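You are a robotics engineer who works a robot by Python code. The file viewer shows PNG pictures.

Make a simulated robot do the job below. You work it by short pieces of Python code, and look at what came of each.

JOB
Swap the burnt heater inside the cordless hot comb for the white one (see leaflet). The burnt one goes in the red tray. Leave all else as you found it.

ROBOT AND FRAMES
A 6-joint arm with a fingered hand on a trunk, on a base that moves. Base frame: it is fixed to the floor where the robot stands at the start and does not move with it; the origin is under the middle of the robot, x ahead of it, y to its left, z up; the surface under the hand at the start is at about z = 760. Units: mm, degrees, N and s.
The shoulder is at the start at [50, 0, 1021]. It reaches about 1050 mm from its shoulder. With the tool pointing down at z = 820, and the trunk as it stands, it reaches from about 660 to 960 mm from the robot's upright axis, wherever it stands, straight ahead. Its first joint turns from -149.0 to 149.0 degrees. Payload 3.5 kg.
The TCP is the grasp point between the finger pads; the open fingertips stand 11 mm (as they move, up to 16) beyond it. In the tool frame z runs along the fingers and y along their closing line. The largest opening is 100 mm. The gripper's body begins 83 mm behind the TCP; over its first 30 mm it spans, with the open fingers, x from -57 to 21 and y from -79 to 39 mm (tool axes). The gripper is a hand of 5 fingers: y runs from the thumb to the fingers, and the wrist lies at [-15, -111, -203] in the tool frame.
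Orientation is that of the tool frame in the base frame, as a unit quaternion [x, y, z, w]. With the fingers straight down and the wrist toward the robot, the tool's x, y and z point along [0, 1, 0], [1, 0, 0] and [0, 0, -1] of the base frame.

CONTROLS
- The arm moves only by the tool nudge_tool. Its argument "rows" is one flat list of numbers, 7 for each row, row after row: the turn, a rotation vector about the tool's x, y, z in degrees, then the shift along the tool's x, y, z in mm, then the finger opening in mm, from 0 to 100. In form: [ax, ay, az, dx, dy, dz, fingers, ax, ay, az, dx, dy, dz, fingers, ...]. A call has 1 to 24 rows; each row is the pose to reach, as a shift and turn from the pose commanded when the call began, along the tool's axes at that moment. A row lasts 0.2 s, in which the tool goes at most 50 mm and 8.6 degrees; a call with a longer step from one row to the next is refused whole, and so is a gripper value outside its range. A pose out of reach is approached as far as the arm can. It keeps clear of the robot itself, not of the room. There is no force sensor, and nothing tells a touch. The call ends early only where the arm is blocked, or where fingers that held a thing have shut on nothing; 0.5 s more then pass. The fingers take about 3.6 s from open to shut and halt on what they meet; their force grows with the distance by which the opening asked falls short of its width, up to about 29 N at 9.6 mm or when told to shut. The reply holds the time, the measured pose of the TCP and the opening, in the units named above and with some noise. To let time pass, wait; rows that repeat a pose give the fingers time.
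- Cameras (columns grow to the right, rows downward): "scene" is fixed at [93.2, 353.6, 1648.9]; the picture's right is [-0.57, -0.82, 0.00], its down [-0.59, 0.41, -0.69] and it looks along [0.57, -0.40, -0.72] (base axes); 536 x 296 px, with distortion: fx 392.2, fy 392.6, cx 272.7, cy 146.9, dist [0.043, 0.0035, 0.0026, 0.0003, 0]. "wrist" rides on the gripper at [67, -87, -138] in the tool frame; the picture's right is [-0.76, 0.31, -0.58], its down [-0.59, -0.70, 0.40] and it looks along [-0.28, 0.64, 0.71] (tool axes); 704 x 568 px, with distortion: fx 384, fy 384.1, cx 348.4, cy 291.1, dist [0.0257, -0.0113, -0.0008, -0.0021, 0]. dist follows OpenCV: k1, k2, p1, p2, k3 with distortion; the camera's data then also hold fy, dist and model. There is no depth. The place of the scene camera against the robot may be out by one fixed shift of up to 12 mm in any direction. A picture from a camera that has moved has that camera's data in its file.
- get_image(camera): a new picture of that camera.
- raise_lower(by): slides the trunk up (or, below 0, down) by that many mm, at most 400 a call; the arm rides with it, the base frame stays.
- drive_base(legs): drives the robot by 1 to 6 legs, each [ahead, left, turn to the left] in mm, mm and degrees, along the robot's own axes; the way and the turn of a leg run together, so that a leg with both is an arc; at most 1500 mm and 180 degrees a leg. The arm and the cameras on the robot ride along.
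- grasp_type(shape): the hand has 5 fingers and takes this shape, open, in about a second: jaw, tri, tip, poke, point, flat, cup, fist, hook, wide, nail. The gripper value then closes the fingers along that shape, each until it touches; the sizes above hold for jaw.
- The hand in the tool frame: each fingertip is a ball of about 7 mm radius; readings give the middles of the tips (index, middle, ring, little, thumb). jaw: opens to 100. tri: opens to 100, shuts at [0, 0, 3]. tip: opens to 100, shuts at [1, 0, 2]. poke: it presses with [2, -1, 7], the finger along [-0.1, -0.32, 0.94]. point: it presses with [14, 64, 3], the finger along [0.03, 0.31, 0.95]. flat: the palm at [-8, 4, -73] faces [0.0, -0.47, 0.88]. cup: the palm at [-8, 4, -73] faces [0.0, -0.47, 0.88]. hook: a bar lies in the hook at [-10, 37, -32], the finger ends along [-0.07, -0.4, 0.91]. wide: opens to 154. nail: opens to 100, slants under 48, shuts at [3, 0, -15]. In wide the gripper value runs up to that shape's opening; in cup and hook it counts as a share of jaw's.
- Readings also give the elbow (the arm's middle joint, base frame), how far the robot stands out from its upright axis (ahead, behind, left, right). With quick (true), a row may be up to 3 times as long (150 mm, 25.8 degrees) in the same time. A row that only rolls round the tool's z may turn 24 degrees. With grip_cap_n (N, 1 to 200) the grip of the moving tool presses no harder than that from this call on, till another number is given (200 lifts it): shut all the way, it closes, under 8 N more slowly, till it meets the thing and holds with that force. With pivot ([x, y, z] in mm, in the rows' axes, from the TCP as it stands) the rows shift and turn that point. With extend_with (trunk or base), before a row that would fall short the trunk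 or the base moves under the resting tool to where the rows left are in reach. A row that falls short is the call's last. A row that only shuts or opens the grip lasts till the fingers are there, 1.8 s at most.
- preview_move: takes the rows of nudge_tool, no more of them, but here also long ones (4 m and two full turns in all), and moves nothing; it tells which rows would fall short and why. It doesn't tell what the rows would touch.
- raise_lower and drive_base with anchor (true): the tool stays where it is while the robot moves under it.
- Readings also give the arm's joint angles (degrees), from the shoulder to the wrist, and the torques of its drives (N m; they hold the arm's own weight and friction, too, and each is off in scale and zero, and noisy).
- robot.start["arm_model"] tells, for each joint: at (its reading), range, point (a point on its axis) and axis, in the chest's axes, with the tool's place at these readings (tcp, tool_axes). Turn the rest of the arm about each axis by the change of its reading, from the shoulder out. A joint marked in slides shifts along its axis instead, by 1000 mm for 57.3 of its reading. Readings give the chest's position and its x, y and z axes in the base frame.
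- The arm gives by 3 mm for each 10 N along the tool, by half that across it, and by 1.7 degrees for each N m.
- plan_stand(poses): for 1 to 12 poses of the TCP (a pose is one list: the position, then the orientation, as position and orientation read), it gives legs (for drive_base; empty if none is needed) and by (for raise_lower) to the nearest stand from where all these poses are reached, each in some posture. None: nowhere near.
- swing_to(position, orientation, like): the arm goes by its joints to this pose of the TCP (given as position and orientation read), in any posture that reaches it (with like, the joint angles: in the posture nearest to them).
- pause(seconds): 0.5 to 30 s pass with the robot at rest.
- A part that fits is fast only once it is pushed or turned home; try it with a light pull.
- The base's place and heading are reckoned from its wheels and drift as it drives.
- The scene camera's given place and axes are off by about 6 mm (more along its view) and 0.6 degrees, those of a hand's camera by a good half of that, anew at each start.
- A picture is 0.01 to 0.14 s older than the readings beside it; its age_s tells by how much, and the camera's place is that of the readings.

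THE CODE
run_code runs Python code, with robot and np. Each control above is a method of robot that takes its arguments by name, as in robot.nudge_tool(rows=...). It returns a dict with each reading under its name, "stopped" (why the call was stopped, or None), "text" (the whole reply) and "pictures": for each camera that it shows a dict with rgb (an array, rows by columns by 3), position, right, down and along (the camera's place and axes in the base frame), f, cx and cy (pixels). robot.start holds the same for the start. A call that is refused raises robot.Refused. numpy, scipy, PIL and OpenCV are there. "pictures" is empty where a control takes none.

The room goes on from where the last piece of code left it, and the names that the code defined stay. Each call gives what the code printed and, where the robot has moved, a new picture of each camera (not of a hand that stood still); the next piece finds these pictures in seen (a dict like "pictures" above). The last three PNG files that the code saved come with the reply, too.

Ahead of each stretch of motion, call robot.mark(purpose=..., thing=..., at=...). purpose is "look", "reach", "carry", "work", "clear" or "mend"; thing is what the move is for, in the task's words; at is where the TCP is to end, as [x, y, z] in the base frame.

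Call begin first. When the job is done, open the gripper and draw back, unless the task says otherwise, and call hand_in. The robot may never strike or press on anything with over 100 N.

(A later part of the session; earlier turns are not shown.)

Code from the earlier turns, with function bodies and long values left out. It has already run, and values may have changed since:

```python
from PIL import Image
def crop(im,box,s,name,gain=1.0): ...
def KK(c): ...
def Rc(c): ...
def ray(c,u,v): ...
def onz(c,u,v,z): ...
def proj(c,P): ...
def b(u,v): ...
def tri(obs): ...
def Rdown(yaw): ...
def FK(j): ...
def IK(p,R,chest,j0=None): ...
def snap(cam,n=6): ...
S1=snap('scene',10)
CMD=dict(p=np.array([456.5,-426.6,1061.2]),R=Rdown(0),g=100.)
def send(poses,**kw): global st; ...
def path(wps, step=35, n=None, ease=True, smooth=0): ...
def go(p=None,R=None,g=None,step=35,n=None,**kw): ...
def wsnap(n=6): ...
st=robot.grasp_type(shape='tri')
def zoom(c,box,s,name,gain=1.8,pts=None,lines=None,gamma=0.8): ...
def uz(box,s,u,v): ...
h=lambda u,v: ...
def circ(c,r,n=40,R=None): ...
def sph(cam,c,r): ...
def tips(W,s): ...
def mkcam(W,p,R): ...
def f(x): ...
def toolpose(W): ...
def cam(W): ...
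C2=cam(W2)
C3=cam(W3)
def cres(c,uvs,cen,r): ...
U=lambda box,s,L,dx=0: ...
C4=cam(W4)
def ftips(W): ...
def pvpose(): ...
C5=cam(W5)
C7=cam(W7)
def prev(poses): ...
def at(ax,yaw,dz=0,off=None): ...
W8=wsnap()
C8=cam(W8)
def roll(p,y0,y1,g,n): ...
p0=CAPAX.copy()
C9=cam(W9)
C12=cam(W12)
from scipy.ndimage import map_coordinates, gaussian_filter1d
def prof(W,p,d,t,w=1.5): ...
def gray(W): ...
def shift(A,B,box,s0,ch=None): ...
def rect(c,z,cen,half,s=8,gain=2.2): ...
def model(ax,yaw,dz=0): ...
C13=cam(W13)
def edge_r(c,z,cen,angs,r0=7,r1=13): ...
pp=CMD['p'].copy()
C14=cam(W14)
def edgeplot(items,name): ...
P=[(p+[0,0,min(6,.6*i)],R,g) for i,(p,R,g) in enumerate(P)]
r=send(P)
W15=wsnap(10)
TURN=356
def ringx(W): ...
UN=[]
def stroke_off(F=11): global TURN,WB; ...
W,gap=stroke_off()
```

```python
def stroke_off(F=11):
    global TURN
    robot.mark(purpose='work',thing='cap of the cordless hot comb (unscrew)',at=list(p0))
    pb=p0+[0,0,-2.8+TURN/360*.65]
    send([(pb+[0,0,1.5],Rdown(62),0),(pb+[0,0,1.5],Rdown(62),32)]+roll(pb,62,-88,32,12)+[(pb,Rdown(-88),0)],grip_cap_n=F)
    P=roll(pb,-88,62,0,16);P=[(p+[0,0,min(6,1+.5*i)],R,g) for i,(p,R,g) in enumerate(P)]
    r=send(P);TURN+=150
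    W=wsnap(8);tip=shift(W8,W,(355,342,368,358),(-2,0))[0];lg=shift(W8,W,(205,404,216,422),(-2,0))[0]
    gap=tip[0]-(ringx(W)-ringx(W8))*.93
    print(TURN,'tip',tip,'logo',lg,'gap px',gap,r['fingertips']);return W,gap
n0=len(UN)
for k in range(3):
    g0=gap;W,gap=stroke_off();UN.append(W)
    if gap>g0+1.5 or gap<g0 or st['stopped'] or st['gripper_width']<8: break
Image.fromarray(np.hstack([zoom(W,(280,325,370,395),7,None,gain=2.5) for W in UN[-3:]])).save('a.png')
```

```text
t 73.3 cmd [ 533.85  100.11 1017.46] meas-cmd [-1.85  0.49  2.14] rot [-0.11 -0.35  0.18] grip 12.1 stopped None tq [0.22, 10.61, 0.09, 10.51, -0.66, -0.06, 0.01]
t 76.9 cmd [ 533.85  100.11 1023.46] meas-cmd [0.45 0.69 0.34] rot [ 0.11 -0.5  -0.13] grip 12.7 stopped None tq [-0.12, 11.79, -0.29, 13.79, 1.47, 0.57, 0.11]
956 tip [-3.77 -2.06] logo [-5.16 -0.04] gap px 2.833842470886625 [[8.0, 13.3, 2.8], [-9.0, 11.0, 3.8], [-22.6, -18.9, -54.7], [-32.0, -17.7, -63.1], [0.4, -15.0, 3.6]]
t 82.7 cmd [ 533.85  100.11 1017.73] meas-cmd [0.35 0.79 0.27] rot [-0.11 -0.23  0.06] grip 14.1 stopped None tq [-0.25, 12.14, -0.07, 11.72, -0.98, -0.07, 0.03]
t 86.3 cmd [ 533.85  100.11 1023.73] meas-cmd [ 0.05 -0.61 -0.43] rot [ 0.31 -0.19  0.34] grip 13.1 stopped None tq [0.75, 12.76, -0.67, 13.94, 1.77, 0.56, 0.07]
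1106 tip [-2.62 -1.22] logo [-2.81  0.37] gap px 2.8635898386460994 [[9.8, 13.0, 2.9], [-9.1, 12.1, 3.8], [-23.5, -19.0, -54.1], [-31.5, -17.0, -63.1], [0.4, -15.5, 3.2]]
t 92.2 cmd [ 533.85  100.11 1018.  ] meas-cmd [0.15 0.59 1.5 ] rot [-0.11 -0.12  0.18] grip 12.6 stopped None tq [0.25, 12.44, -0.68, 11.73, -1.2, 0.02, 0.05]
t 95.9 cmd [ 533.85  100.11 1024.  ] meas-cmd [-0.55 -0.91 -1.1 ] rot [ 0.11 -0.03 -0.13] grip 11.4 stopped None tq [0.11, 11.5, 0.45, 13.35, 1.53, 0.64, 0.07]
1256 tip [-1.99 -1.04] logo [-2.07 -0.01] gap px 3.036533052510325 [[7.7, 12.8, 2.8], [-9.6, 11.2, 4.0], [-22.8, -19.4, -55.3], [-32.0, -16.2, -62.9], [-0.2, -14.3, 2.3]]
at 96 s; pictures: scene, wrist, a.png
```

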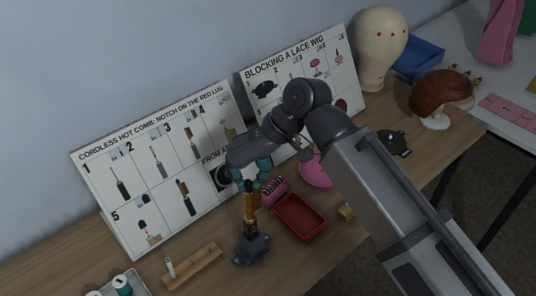

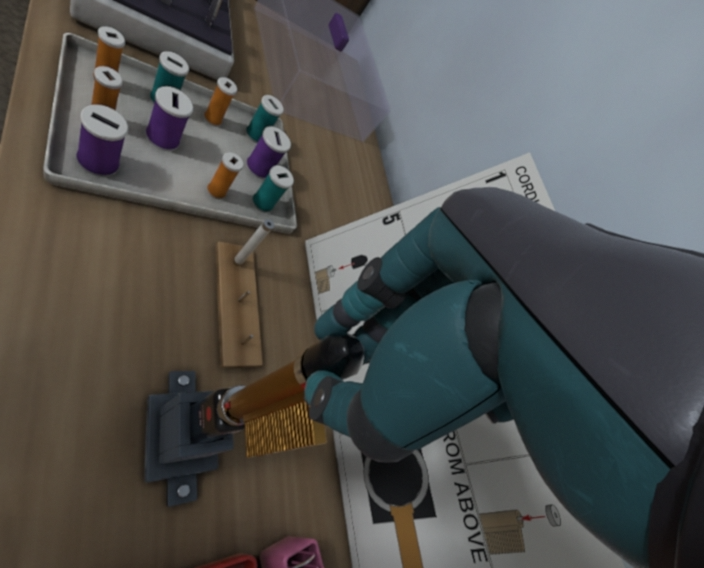

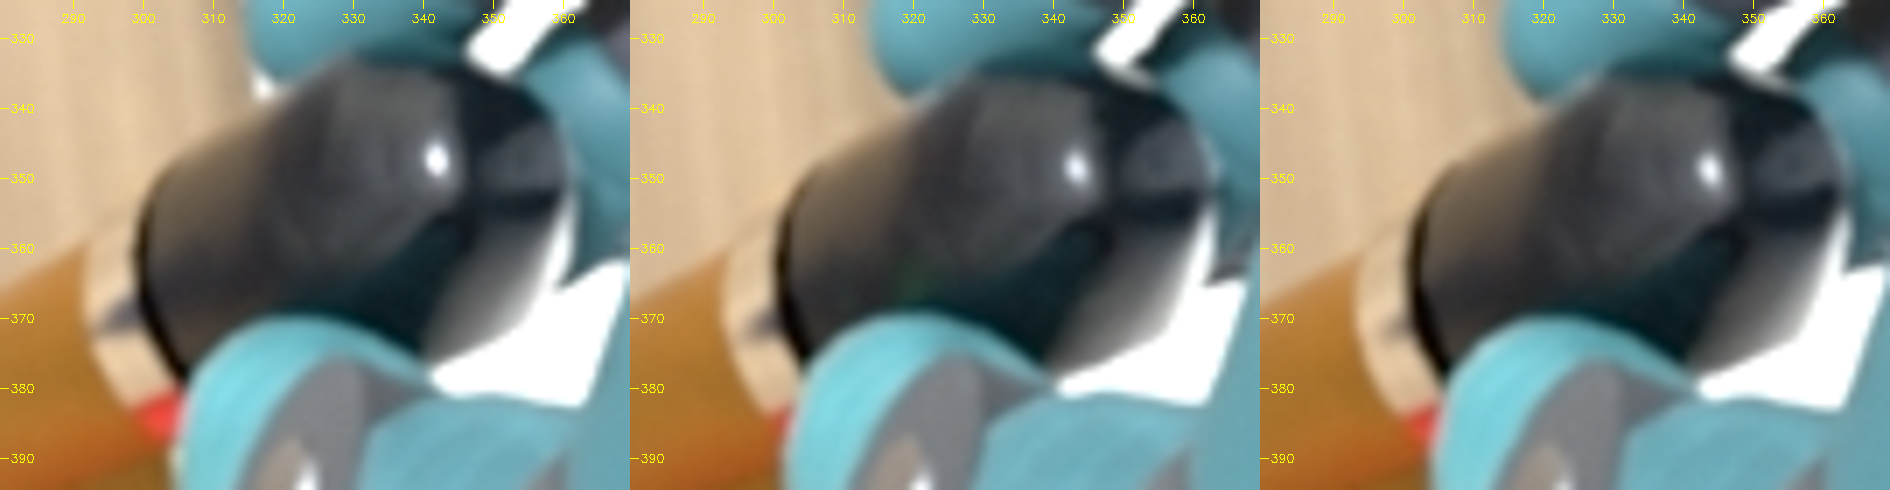

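```python
def lift_scene():
    S=snap('scene',10);a=shift(S1,S,(246,219,259,233),(0,-.5))[0];d=shift(S1,S,(230,245,270,268),(0,0))[0];return (a-d), -(a-d)[1]/.25
print('comb lifted',lift_scene())
for k in range(3):
    g0=gap;W,gap=stroke_off();UN.append(W);lf=lift_scene();print('comb lifted',lf)
    if gap>g0+1.8 or lf[1]<1 or st['stopped'] or st['gripper_width']<8: break
Image.fromarray(np.hstack([zoom(W,(280,325,370,395),7,None,gain=2.5) for W in UN[-3:]])).save('a.png')
```

```text
comb lifted (array([ 0.2 , -0.58]), np.float64(2.3219344399014648))
t 101.8 cmd [ 533.85  100.11 1018.27] meas-cmd [-1.15 -0.61  1.43] rot [-0.12  0.11  0.18] grip 15.7 stopped None tq [0.14, 11.92, 0.11, 11.1, -1.1, 0.01, 0.0]
t 105.6 cmd [ 533.85  100.11 1024.27] meas-cmd [ 0.55 -0.81 -0.27] rot [-0.14 -0.08  0.34] grip 10.3 stopped None tq [-0.48, 13.02, -0.31, 14.04, 1.42, 0.6, 0.0]
1406 tip [-5.12 -0.43] logo [-4.02 -0.82] gap px 3.2457908914235976 [[7.9, 12.5, 3.5], [-8.0, 9.4, 4.3], [-23.5, -20.2, -54.9], [-31.6, -18.4, -63.1], [1.1, -15.8, 3.6]]
comb lifted (array([ 0.22, -0.65]), np.float64(2.587655782685927))
t 111.3 cmd [ 533.85  100.11 1018.54] meas-cmd [-0.05  0.29 -0.14] rot [-0.11 -0.35  0.29] grip 15.2 stopped None tq [0.2, 12.23, -0.25, 11.56, -0.96, -0.06, 0.01]
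t 115.0 cmd [ 533.85  100.11 1024.54] meas-cmd [ 1.35  1.39 -0.74] rot [-0.06 -0.22  0.34] grip 11.0 stopped None tq [0.24, 12.33, 0.49, 14.16, 1.64, 0.76, 0.06]
1556 tip [0.25 0.34] logo [-3.31  1.19] gap px 3.315969025483765 [[8.0, 12.1, 2.6], [-9.8, 12.8, 3.8], [-22.5, -20.4, -55.0], [-32.4, -17.7, -62.5], [-0.4, -15.0, 3.7]]
comb lifted (array([-0.19, -1.26]), np.float64(5.050809853602025))
t 121.0 cmd [ 533.85  100.11 1018.81] meas-cmd [-1.05 -0.01  1.09] rot [-0.23 -0.    0.18] grip 10.4 stopped None tq [0.37, 11.72, -0.04, 10.98, -0.84, -0.02, 0.04]
t 124.7 cmd [ 533.85  100.11 1024.81] meas-cmd [-0.05 -1.11  0.69] rot [-0.11 -0.44  0.34] grip 9.1 stopped None tq [-0.71, 10.77, -0.78, 12.6, 1.08, 0.58, -0.03]
1706 tip [-0.38 -2.66] logo [-6.02  0.14] gap px 8.73803765837207 [[9.6, 14.7, 3.5], [-8.4, 10.6, 4.6], [-23.1, -19.0, -55.5], [-31.6, -17.8, -62.6], [0.0, -13.5, 3.1]]
comb lifted (array([ 0.06, -0.01]), np.float64(0.048787940101239685))
at 125 s; pictures: scene, wrist, a.png
```

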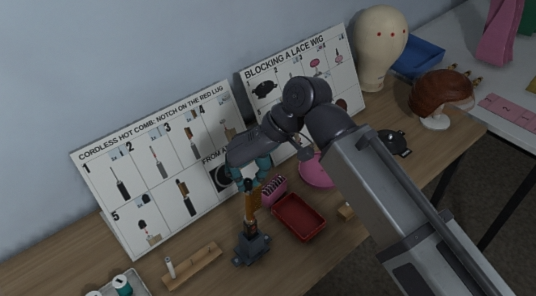

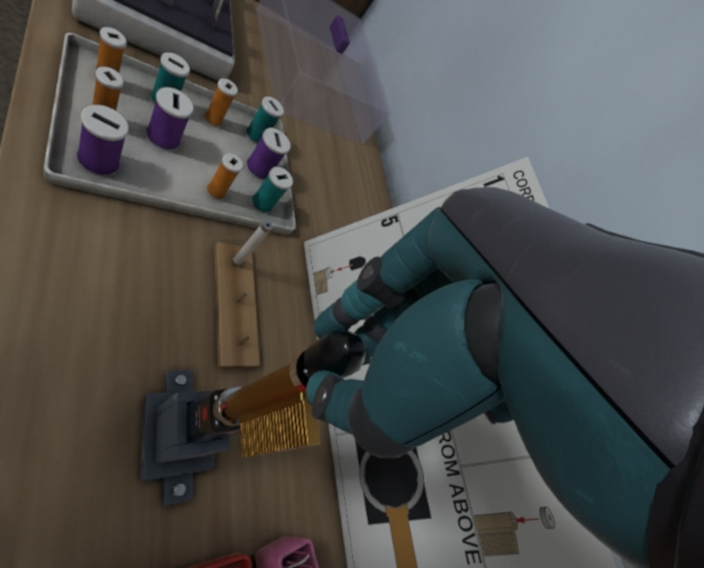

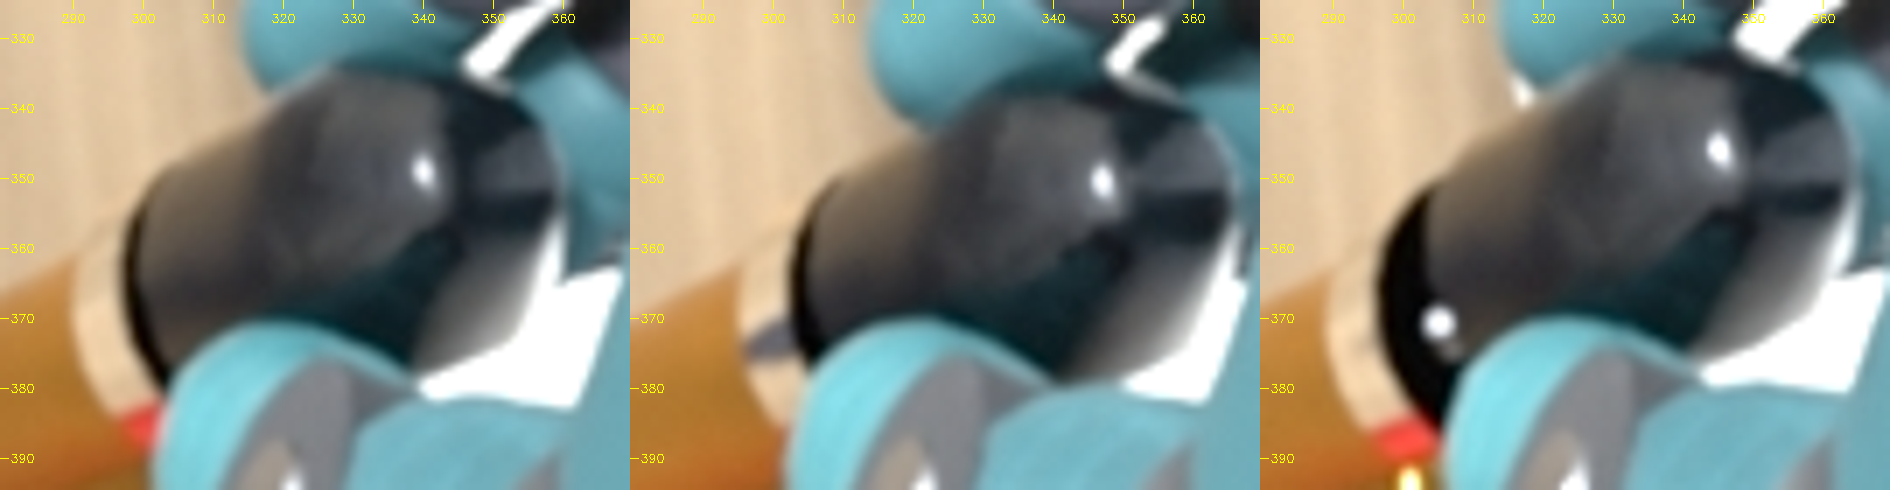

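```python
WF=UN[-1];CF=cam(WF);CAPFREE=dict(CMD);print(toolpose(WF)[0])
def blob(c,uv,r=4):
    uv=np.array(uv,float)
    for i in range(4):
        x0,y0=np.round(uv).astype(int);yy,xx=np.mgrid[y0-r:y0+r+1,x0-r:x0+r+1]
        a=c['rgb'][yy,xx,2];m=((xx-uv[0])**2+(yy-uv[1])**2<=r*r)
        w=np.clip(a-(a[m].max()+np.percentile(a[m],15))/2,0,None)*m;uv=np.array([(w*xx).sum(),(w*yy).sum()])/w.sum()
    return uv
cams={'2':C2,'3':C3,'4':C4,'5':C5,'7':C7,'8':C8,'9':C9,'12':C12,'13':C13,'14':C14,'F':CF}
PT={}
for n,X,r_,skip in(('boltL',[533,149,767],8,()),('boltR',[542,53,767],8,('14',)),('pin3',[588,191,795],4,()),('pin2',[583,241,795],4,('9','13','14'))):
    obs=[(c,*blob(c,proj(c,X)[0],r_)) for k,c in cams.items() if k not in skip]
    PT[n],res=tri(obs);print(n,PT[n],res.round(1))
# table height by photo-consistency
def samp(c,P):
    uv=proj(c,P);return map_coordinates(gray(c),[uv[:,1],uv[:,0]],order=1)
from scipy.ndimage import gaussian_filter
X,Y=np.meshgrid(np.arange(440,510,1.),np.arange(175,270,1.),indexing='ij')
for a,c in((C2,C3),(C2,C8),(C2,C7),(C5,C8)):
    sc=[]
    for z in np.arange(745,776,1.):
        P=np.c_[X.ravel(),Y.ravel(),np.full(X.size,z)];A=samp(a,P).reshape(X.shape);B=samp(c,P).reshape(X.shape)
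        A=gaussian_filter(A,1)-gaussian_filter(A,6);B=gaussian_filter(B,1)-gaussian_filter(B,6);sc.append(np.corrcoef(A.ravel(),B.ravel())[0,1])
    print(745+np.argmax(sc),max(sc))
Image.fromarray(np.hstack([rect(c,770,(560,230),110,3) for c in (C2,C5,C8)])).save('a.png')
```

```text
[ 534.72   99.71 1025.97]
boltL [529.03 148.46 778.81] [ 0.6 -0.1 -0.6  1.6  0.5  0.9  1.5  0.2  0.8  0.4  0.9  0.4 -0.2 -0.3  0.3  0.3 -0.4  1.2 -0.7  2.2  0.5 -0.5]
boltR [538.79  55.08 777.65] [ 0.5 -0.5 -0.6  1.6  0.6  0.4  1.6 -0.1  0.9  0.3  1.1  1.1 -0.5  3.5  0.5  1.  -0.4  2.4  0.6 -0.1]
pin3 [591.68 193.54 789.91] [-1.2  0.1 -1.3 -1.5 -0.1 -1.1  0.5 -1.8  0.1 -1.6  1.5  3.5  0.7  1.6  0.9  3.4  0.9  1.2  1.   1.7  0.7  2.5]
pin2 [579.22 239.38 805.96] [ 0.1 -0.3 -1.8  0.5 -0.1  0.1  0.8 -0.3  0.5  0.1  0.2  0.4 -0.1  0.3  0.3 -0.4]
761 0.01593094656104396
768 0.24379855705681963
760 0.018630919612971655
762 0.05378717026519655
at 125 s; pictures: a.png
```

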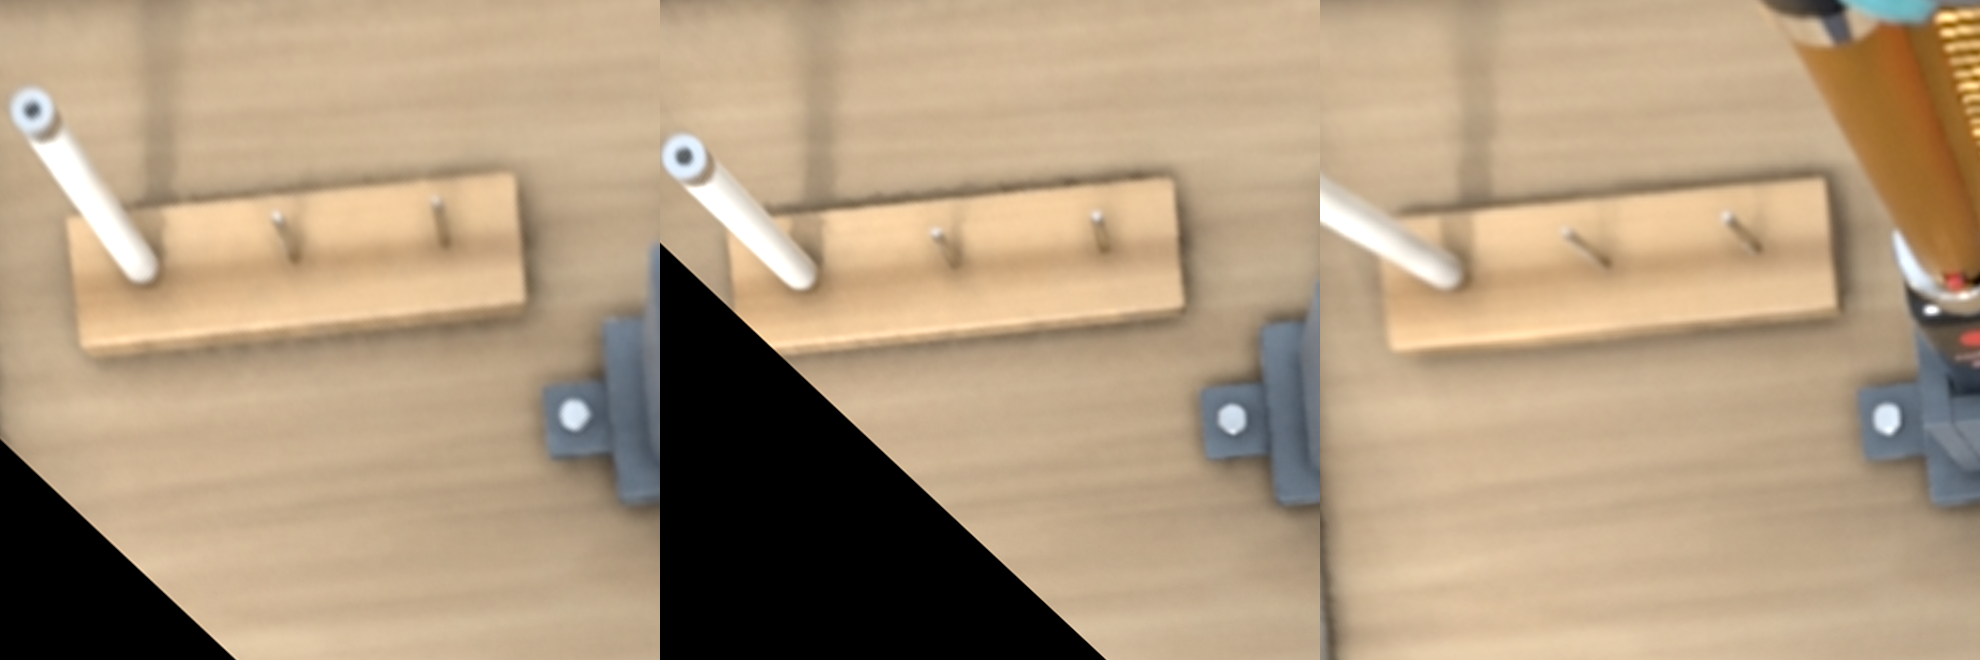

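```python
def curve(wps,step=30,n=None):
    # rounded path through the way points
    D=path(wps,n=200,ease=False,step=step);P=np.array([CMD['p']]+[d[0] for d in D])
    k=25;ext=np.vstack([2*P[0]-P[k*2:0:-1],P,2*P[-1]-P[-2:-k*2-2:-1]])
    Ltot=np.linalg.norm(np.diff(P,axis=0),axis=1).sum()
    Ps=gaussian_filter1d(ext,min(12,200*12/Ltot),axis=0)[2*k:-2*k]
    n=n or min(24,max(3,int(np.ceil(max(Ltot/step,np.degrees((CMD['R'].inv()*D[-1][1]).magnitude())/4.5)))))
    u=np.arange(1,n+1)/n;u=.25*u+.75*(3*u**2-2*u**3);out=[]
    for x in u:
        i=int(round(x*200));i=max(i,1);out.append((Ps[i],D[i-1][1],D[i-1][2]))
    out[-1]=D[-1];return out
R6=Rdown(6)
robot.mark(purpose='carry',thing='cap of the cordless hot comb (set aside)',at=[505,280,775])
r=send(curve([(p0+[0,0,42],None,0),([520,190,1040],Rdown(45),0),([505,280,900],Rdown(15),0),([505,280,812],R6,0)],step=26))
W20=wsnap();C20=cam(W20);S20=snap('scene');print(toolpose(W20)[0],r['fingertips'])
crop(W20['rgb'],(0,0,704,568),2,'a.png',1.6)
zoom(S20,(130,160,290,296),8,'b.png')
```

```text
t 128.2 cmd [505. 280. 812.] meas-cmd [0.  0.3 1.9] rot [ 0.09 -0.24 -0.16] grip 9.9 stopped None tq [-0.23, 10.96, 0.0, -1.12, -0.4, 0.96, 0.0]
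[505.11 280.07 813.81] [[9.6, 14.7, 3.5], [-8.4, 10.6, 4.6], [-23.1, -19.0, -55.5], [-31.6, -17.8, -62.6], [0.0, -14.8, 3.5]]
at 128 s; pictures: scene, wrist, a.png, b.png
```

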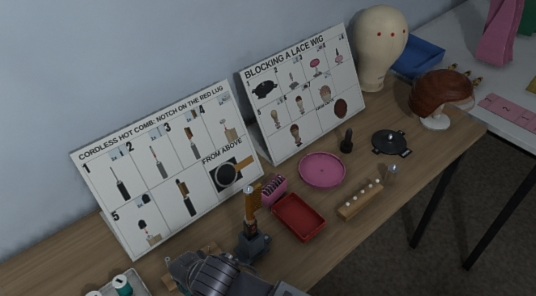

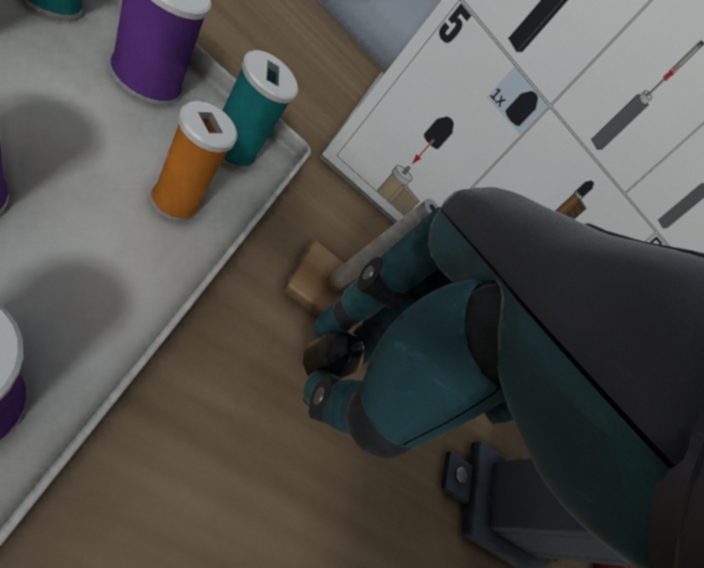

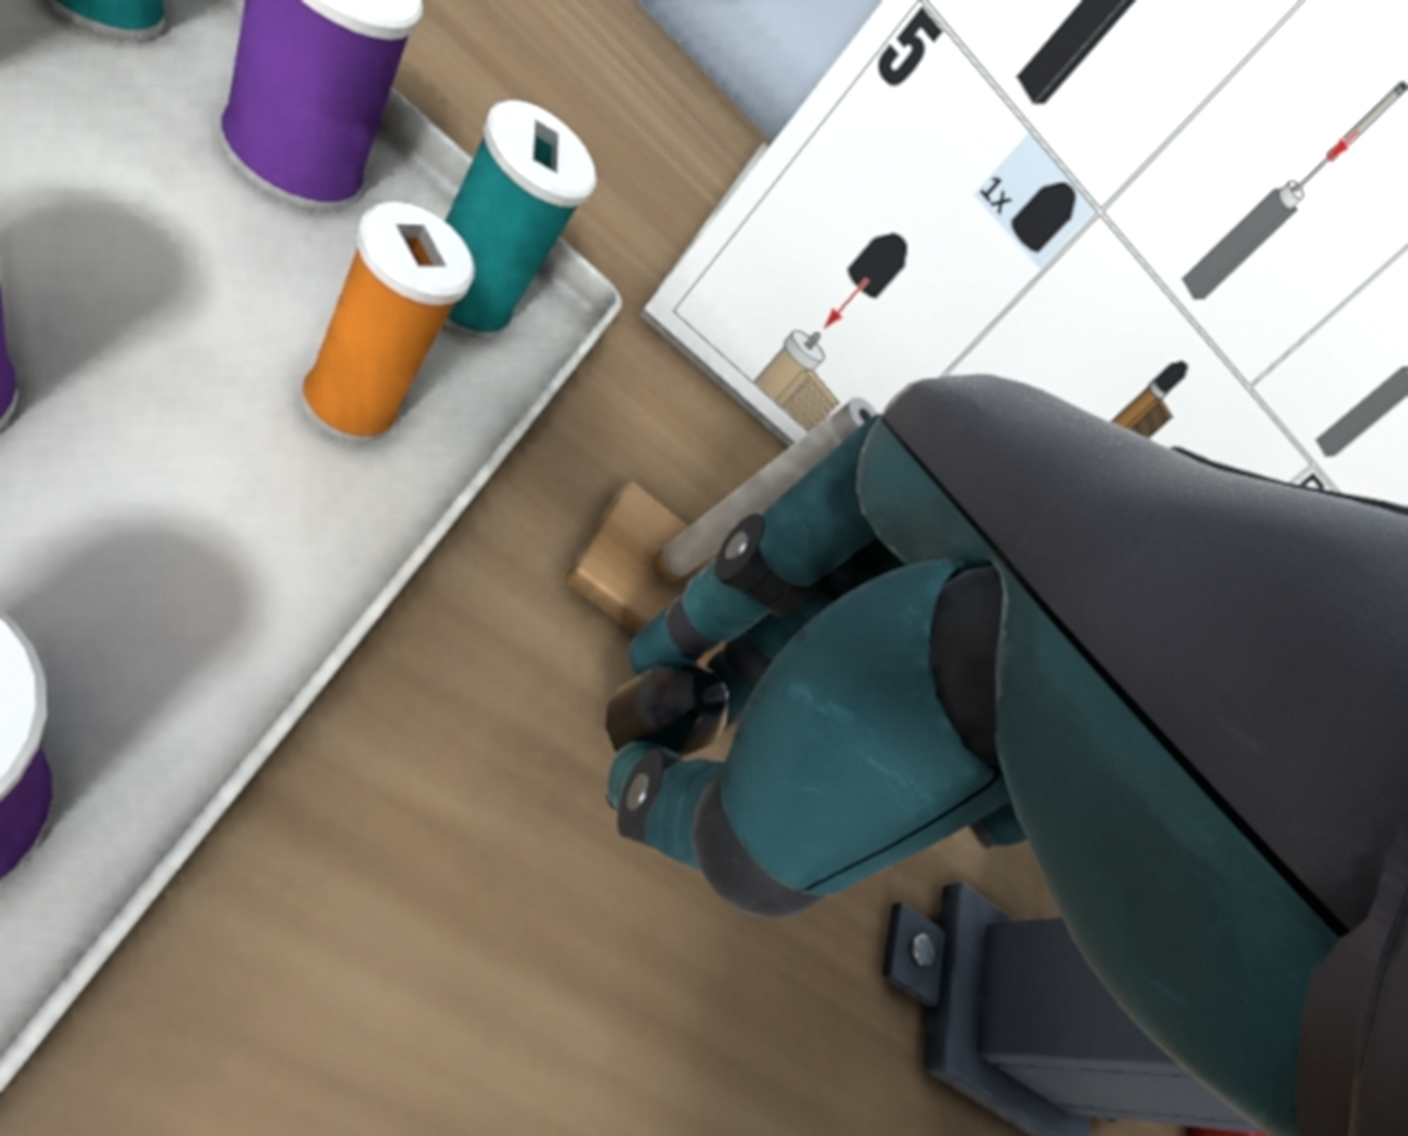

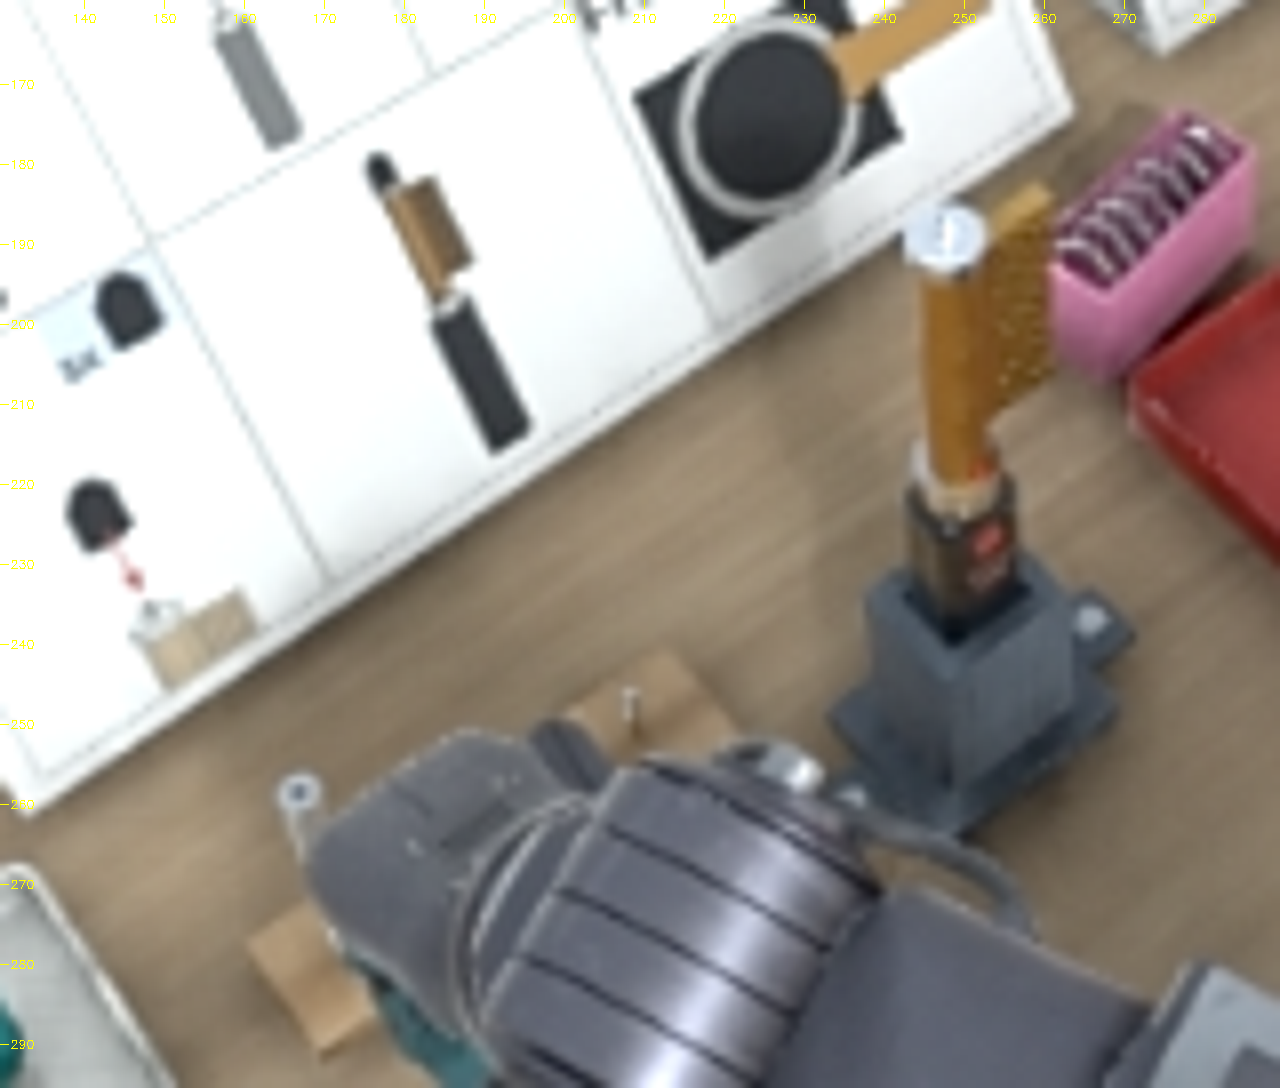

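```python
print('boltL',tri([(C20,*h(922,948)),(C2,172,347.5),(C3,132.5,417.7),(C8,*blob(C8,(184,379),8))]))
print('b1',tri([(C20,*h(630,483)),(C2,*h(172,416))]))
print('b4',tri([(C20,*h(574,570)),(C2,54,231.5)]))
print('whitetop',tri([(C20,*h(866,417)),(C2,102.8,184.7),(C3,*h(87,486))]))
LC=tri([(C20,*h(643,314)),(C2,*h(229,313)),(C3,*h(146,387))]);print('leafcorner',LC)
LX=tri([(C20,*h(1101,212)),(C2,*h(509,253)),(C3,*h(460,323))]);print('leafx',LX)
LY=tri([(C2,*h(581,559)),(C3,*h(549,646))]);print(LY)
Image.fromarray(np.hstack([zoom(C20,(430,435,510,520),10,None,gain=3),zoom(C20,(275,235,355,320),10,None,gain=3)])).save('a.png')
Image.fromarray(np.hstack([zoom(c,(285,315,375,405),10,None,gain=3) for c in(CF,C20)])).save('b.png')
```

```text
boltL (array([531.3 , 149.35, 768.43]), array([ 0.94, -1.7 , -1.13,  0.55, -1.86,  0.82,  0.43,  2.16]))
b1 (array([595.96, 316.53, 769.08]), array([ 0.13, -1.02, -0.23,  1.67]))
b4 (array([554.3 , 313.12, 766.9 ]), array([ 0.14, -0.67, -0.25,  1.15]))
whitetop (array([577.65, 290.29, 857.92]), array([-0.01, -0.99,  0.26,  1.37, -0.22,  0.43]))
leafcorner (array([677.95, 353.88, 763.15]), array([-0.17, -1.64,  0.2 ,  1.26,  0.04,  1.14]))
leafx (array([754.73, 252.19, 887.55]), array([-0.12, -1.04,  0.06,  1.12,  0.09,  0.46]))
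(array([715.01,  93.99, 765.07]), array([ 0.1 ,  0.04, -0.09, -0.03]))
at 128 s; pictures: a.png, b.png
```

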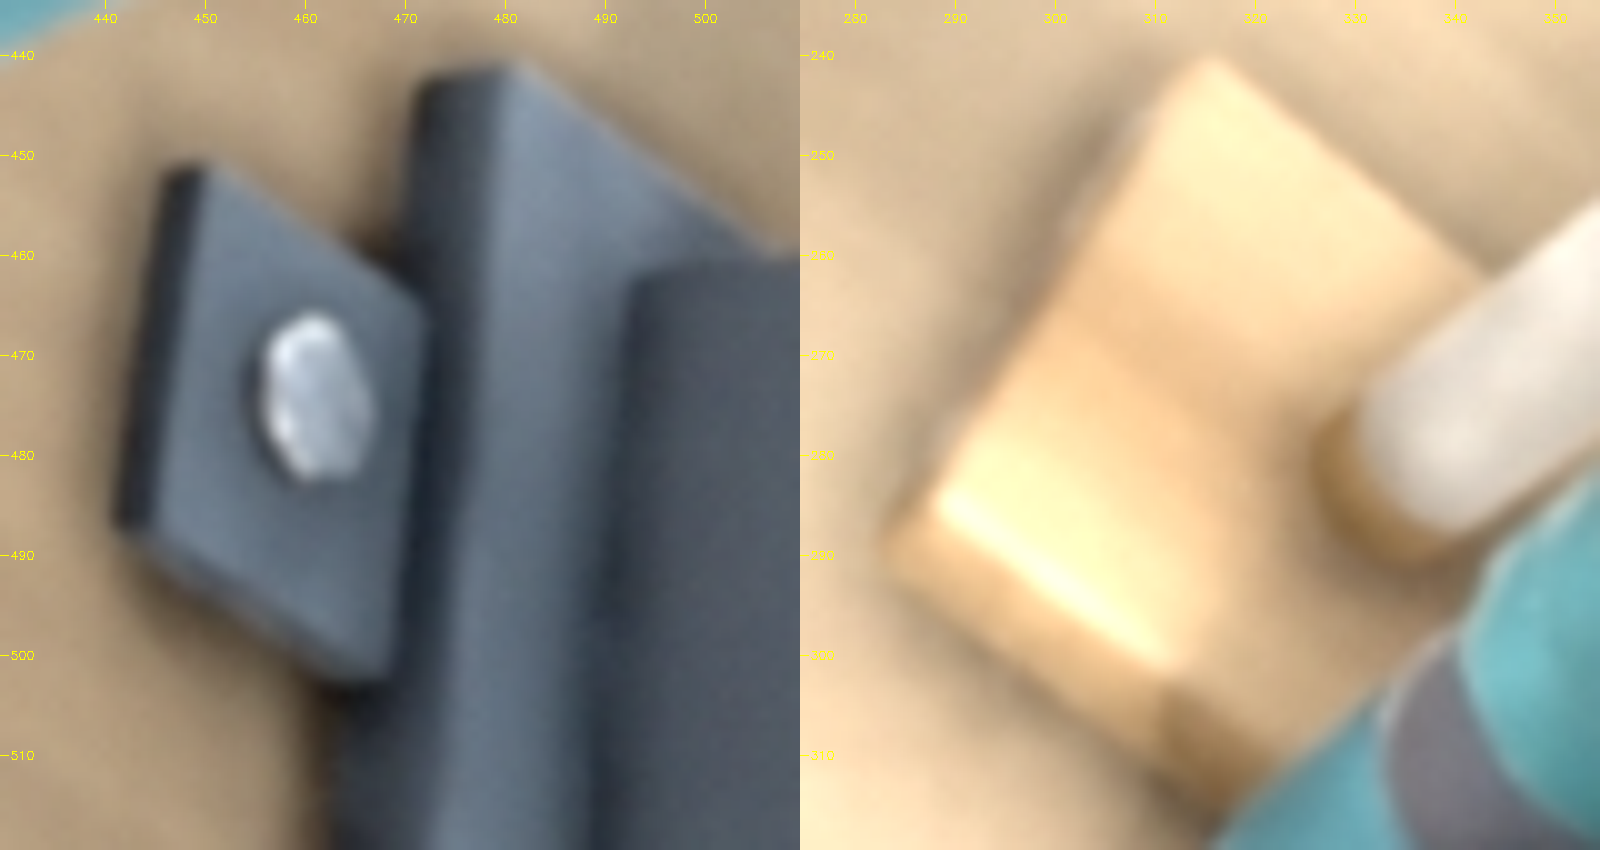

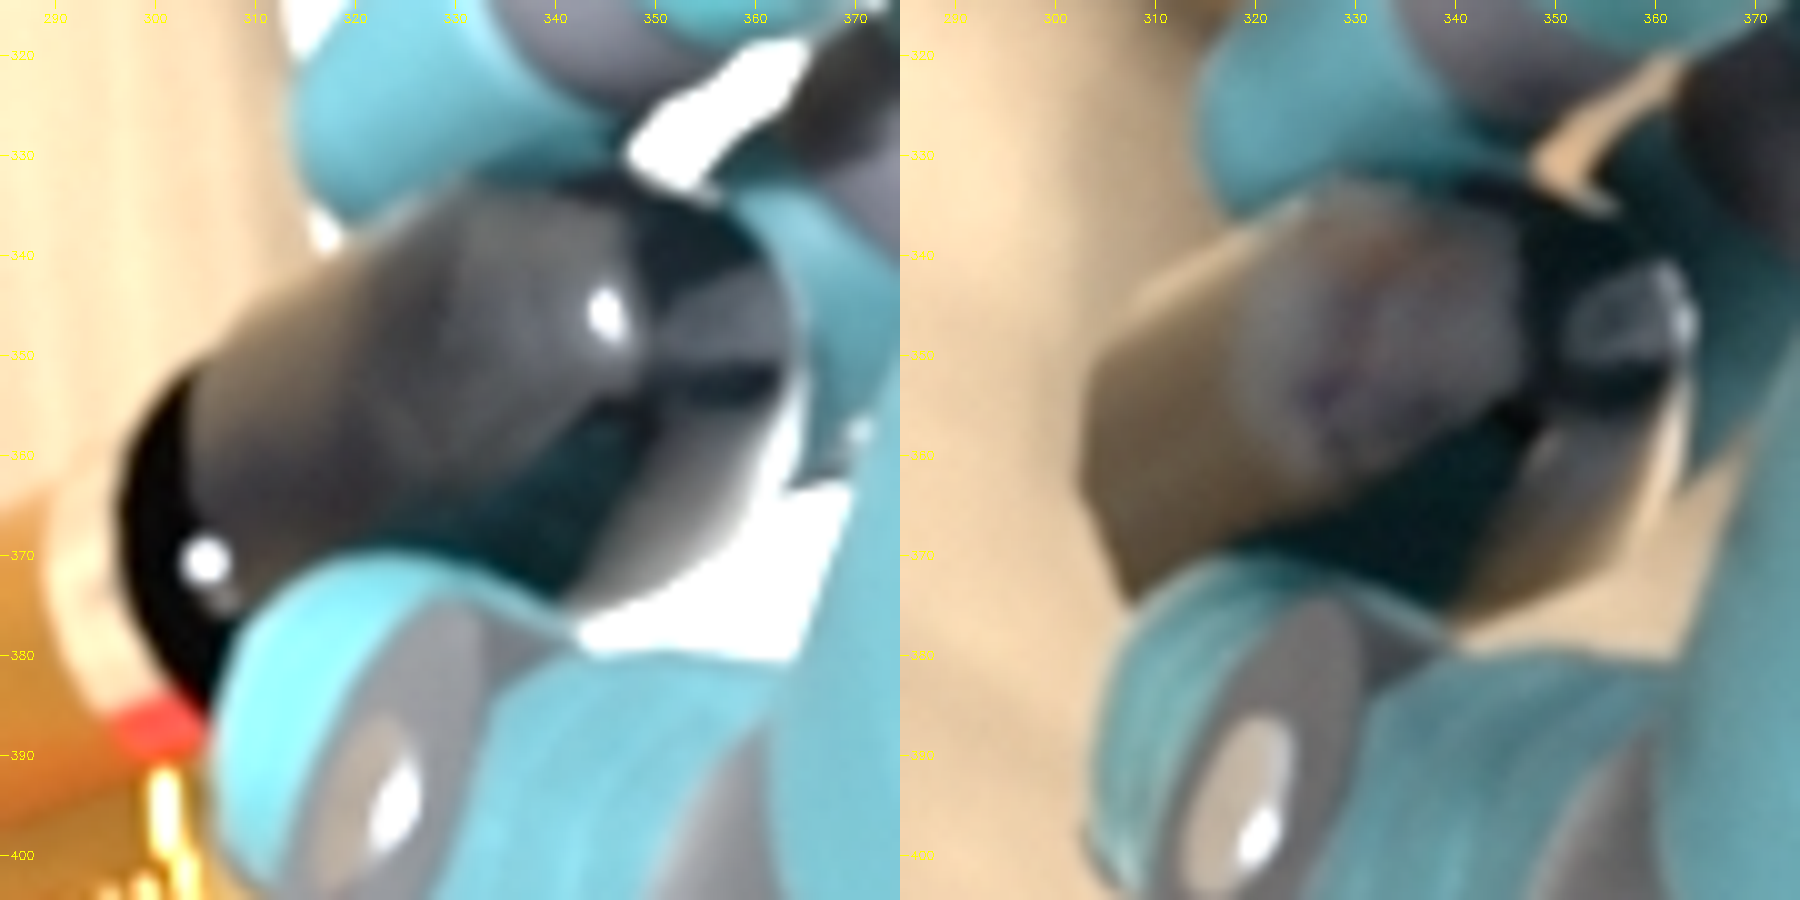

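```python
robot.mark(purpose='carry',thing='cap of the cordless hot comb (set aside)',at=[498,279,772.5])
r=send([(np.array(p,float),R6,0) for p in([503,279.7,804],[500,279.3,793],[498.5,279,783],[498,279,777],[498,279,774],[498,279,772.5])])
W21=wsnap();C21=cam(W21);print(toolpose(W21)[0],r['fingertips'])
Image.fromarray(np.hstack([zoom(c,(275,315,375,415),9,None,gain=3) for c in(C20,C21)])).save('b.png')
# table height from the wood grain in the last two views
X,Y=np.meshgrid(np.arange(440,480,.5),np.arange(260,330,.5),indexing='ij');sc=[]
for z in np.arange(750,770,.5):
    P=np.c_[X.ravel(),Y.ravel(),np.full(X.size,z)];A=samp(C20,P).reshape(X.shape);B=samp(C21,P).reshape(X.shape)
    A=gaussian_filter(A,1)-gaussian_filter(A,10);B=gaussian_filter(B,1)-gaussian_filter(B,10);sc.append(np.corrcoef(A.ravel(),B.ravel())[0,1])
print(750+np.argmax(sc)*.5,max(sc))
```

```text
t 129.5 cmd [498.  279.  772.5] meas-cmd [-1.1 -0.9  0.5] rot [-0.07 -0.25 -0.16] grip 9.9 stopped None tq [-0.67, 10.64, -0.42, -3.28, -0.32, 1.13, -0.04]
[497.72 277.77 772.77] [[9.6, 14.7, 3.5], [-8.4, 10.6, 4.6], [-23.1, -19.0, -55.5], [-31.6, -17.8, -62.6], [0.0, -14.8, 3.5]]
750.0 0.7919597653376949
at 130 s; pictures: scene, wrist, b.png
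```

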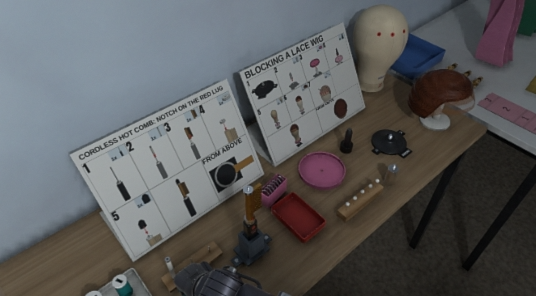

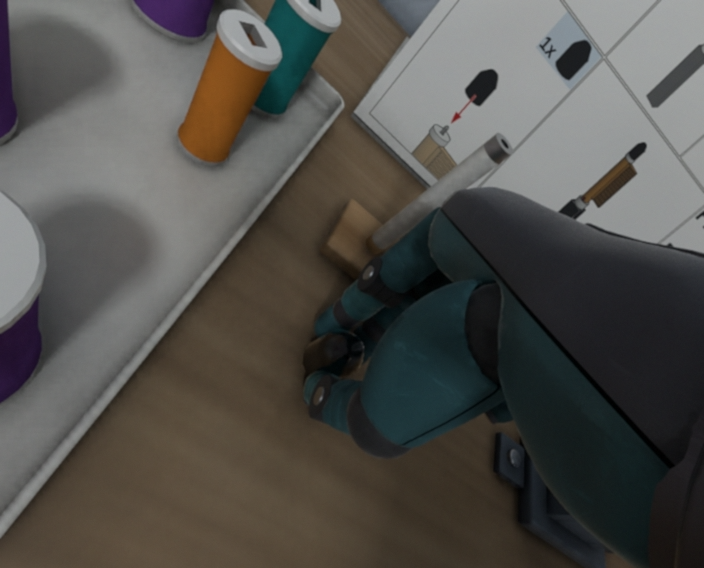

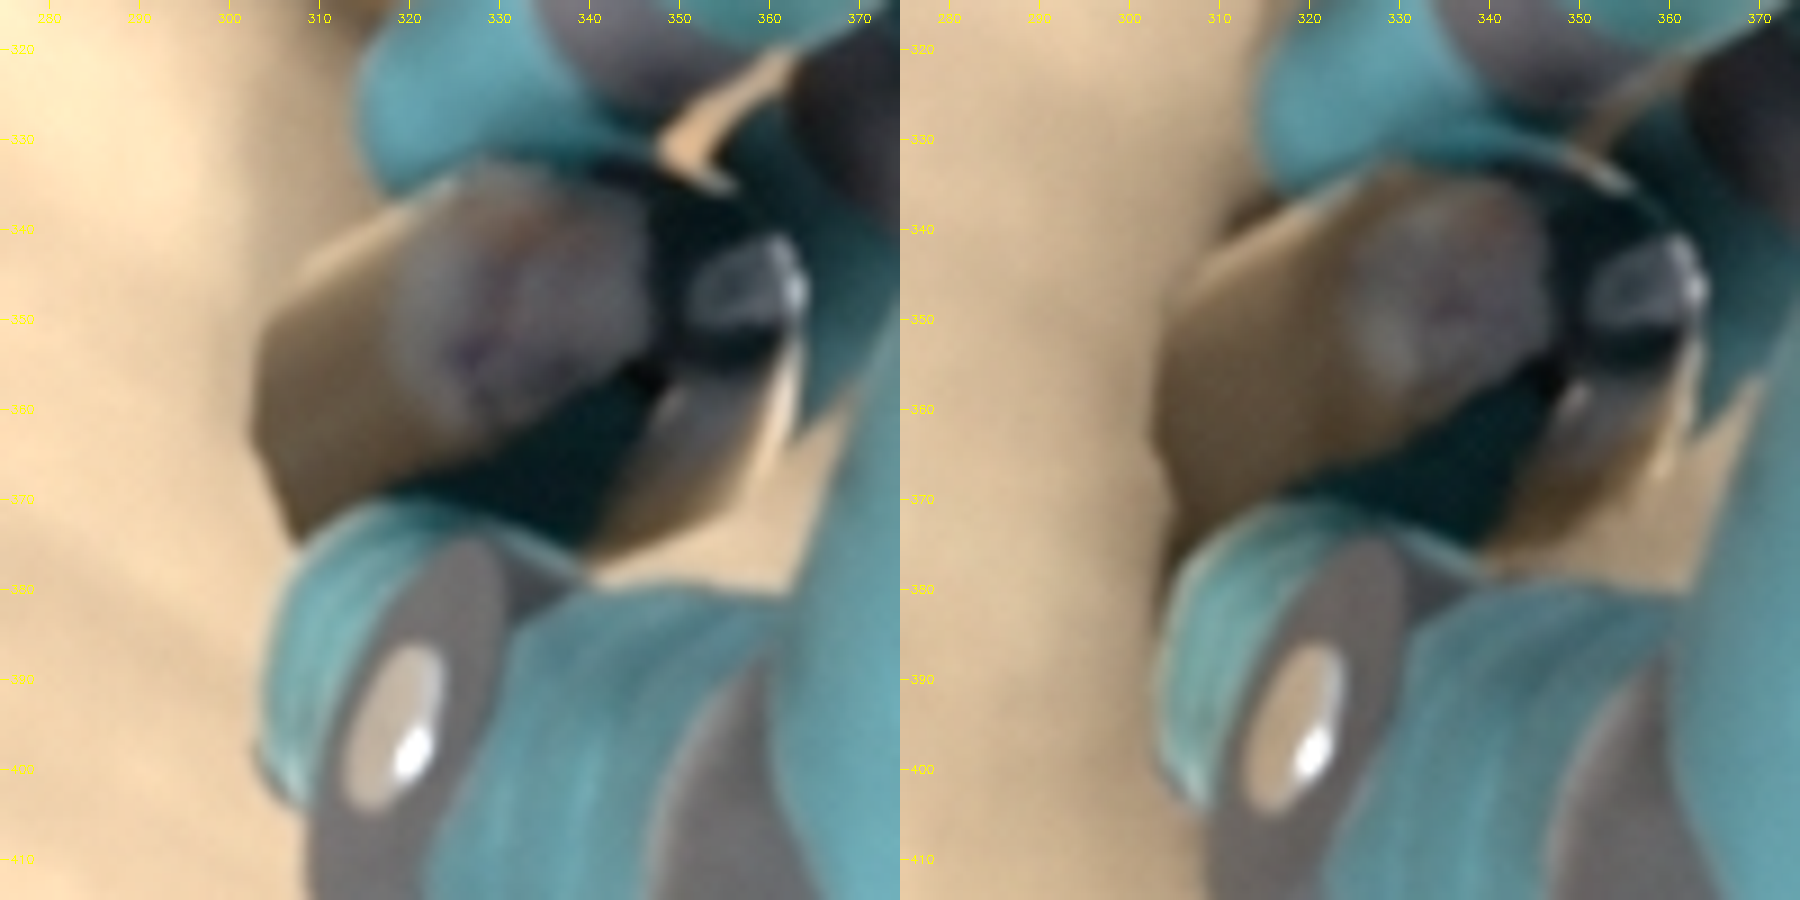

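```python
pc=np.array([498,279,771.3])
r=send([(pc,R6,0),(pc,R6,32)])
W22=wsnap();C22=cam(W22);print(toolpose(W22)[0],r['fingertips'])
Image.fromarray(np.hstack([zoom(c,(275,315,375,415),9,None,gain=3) for c in(C21,C22)])).save('b.png')
zoom(C22,(350,120,530,270),8,'a.png',gain=2)
```

```text
t 131.4 cmd [498.  279.  771.3] meas-cmd [-1.  -0.5  1.8] rot [ 0.09 -0.24 -0.16] grip 32.1 stopped None tq [-0.68, 10.87, -0.46, -3.86, -0.28, 1.0, 0.01]
[497.52 278.14 772.62] [[9.2, 22.6, 3.8], [-9.3, 22.4, 4.4], [-22.8, -17.2, -41.6], [-33.0, -16.2, -49.4], [-0.1, -24.9, 2.6]]
at 131 s; pictures: scene, wrist, b.png, a.png
```

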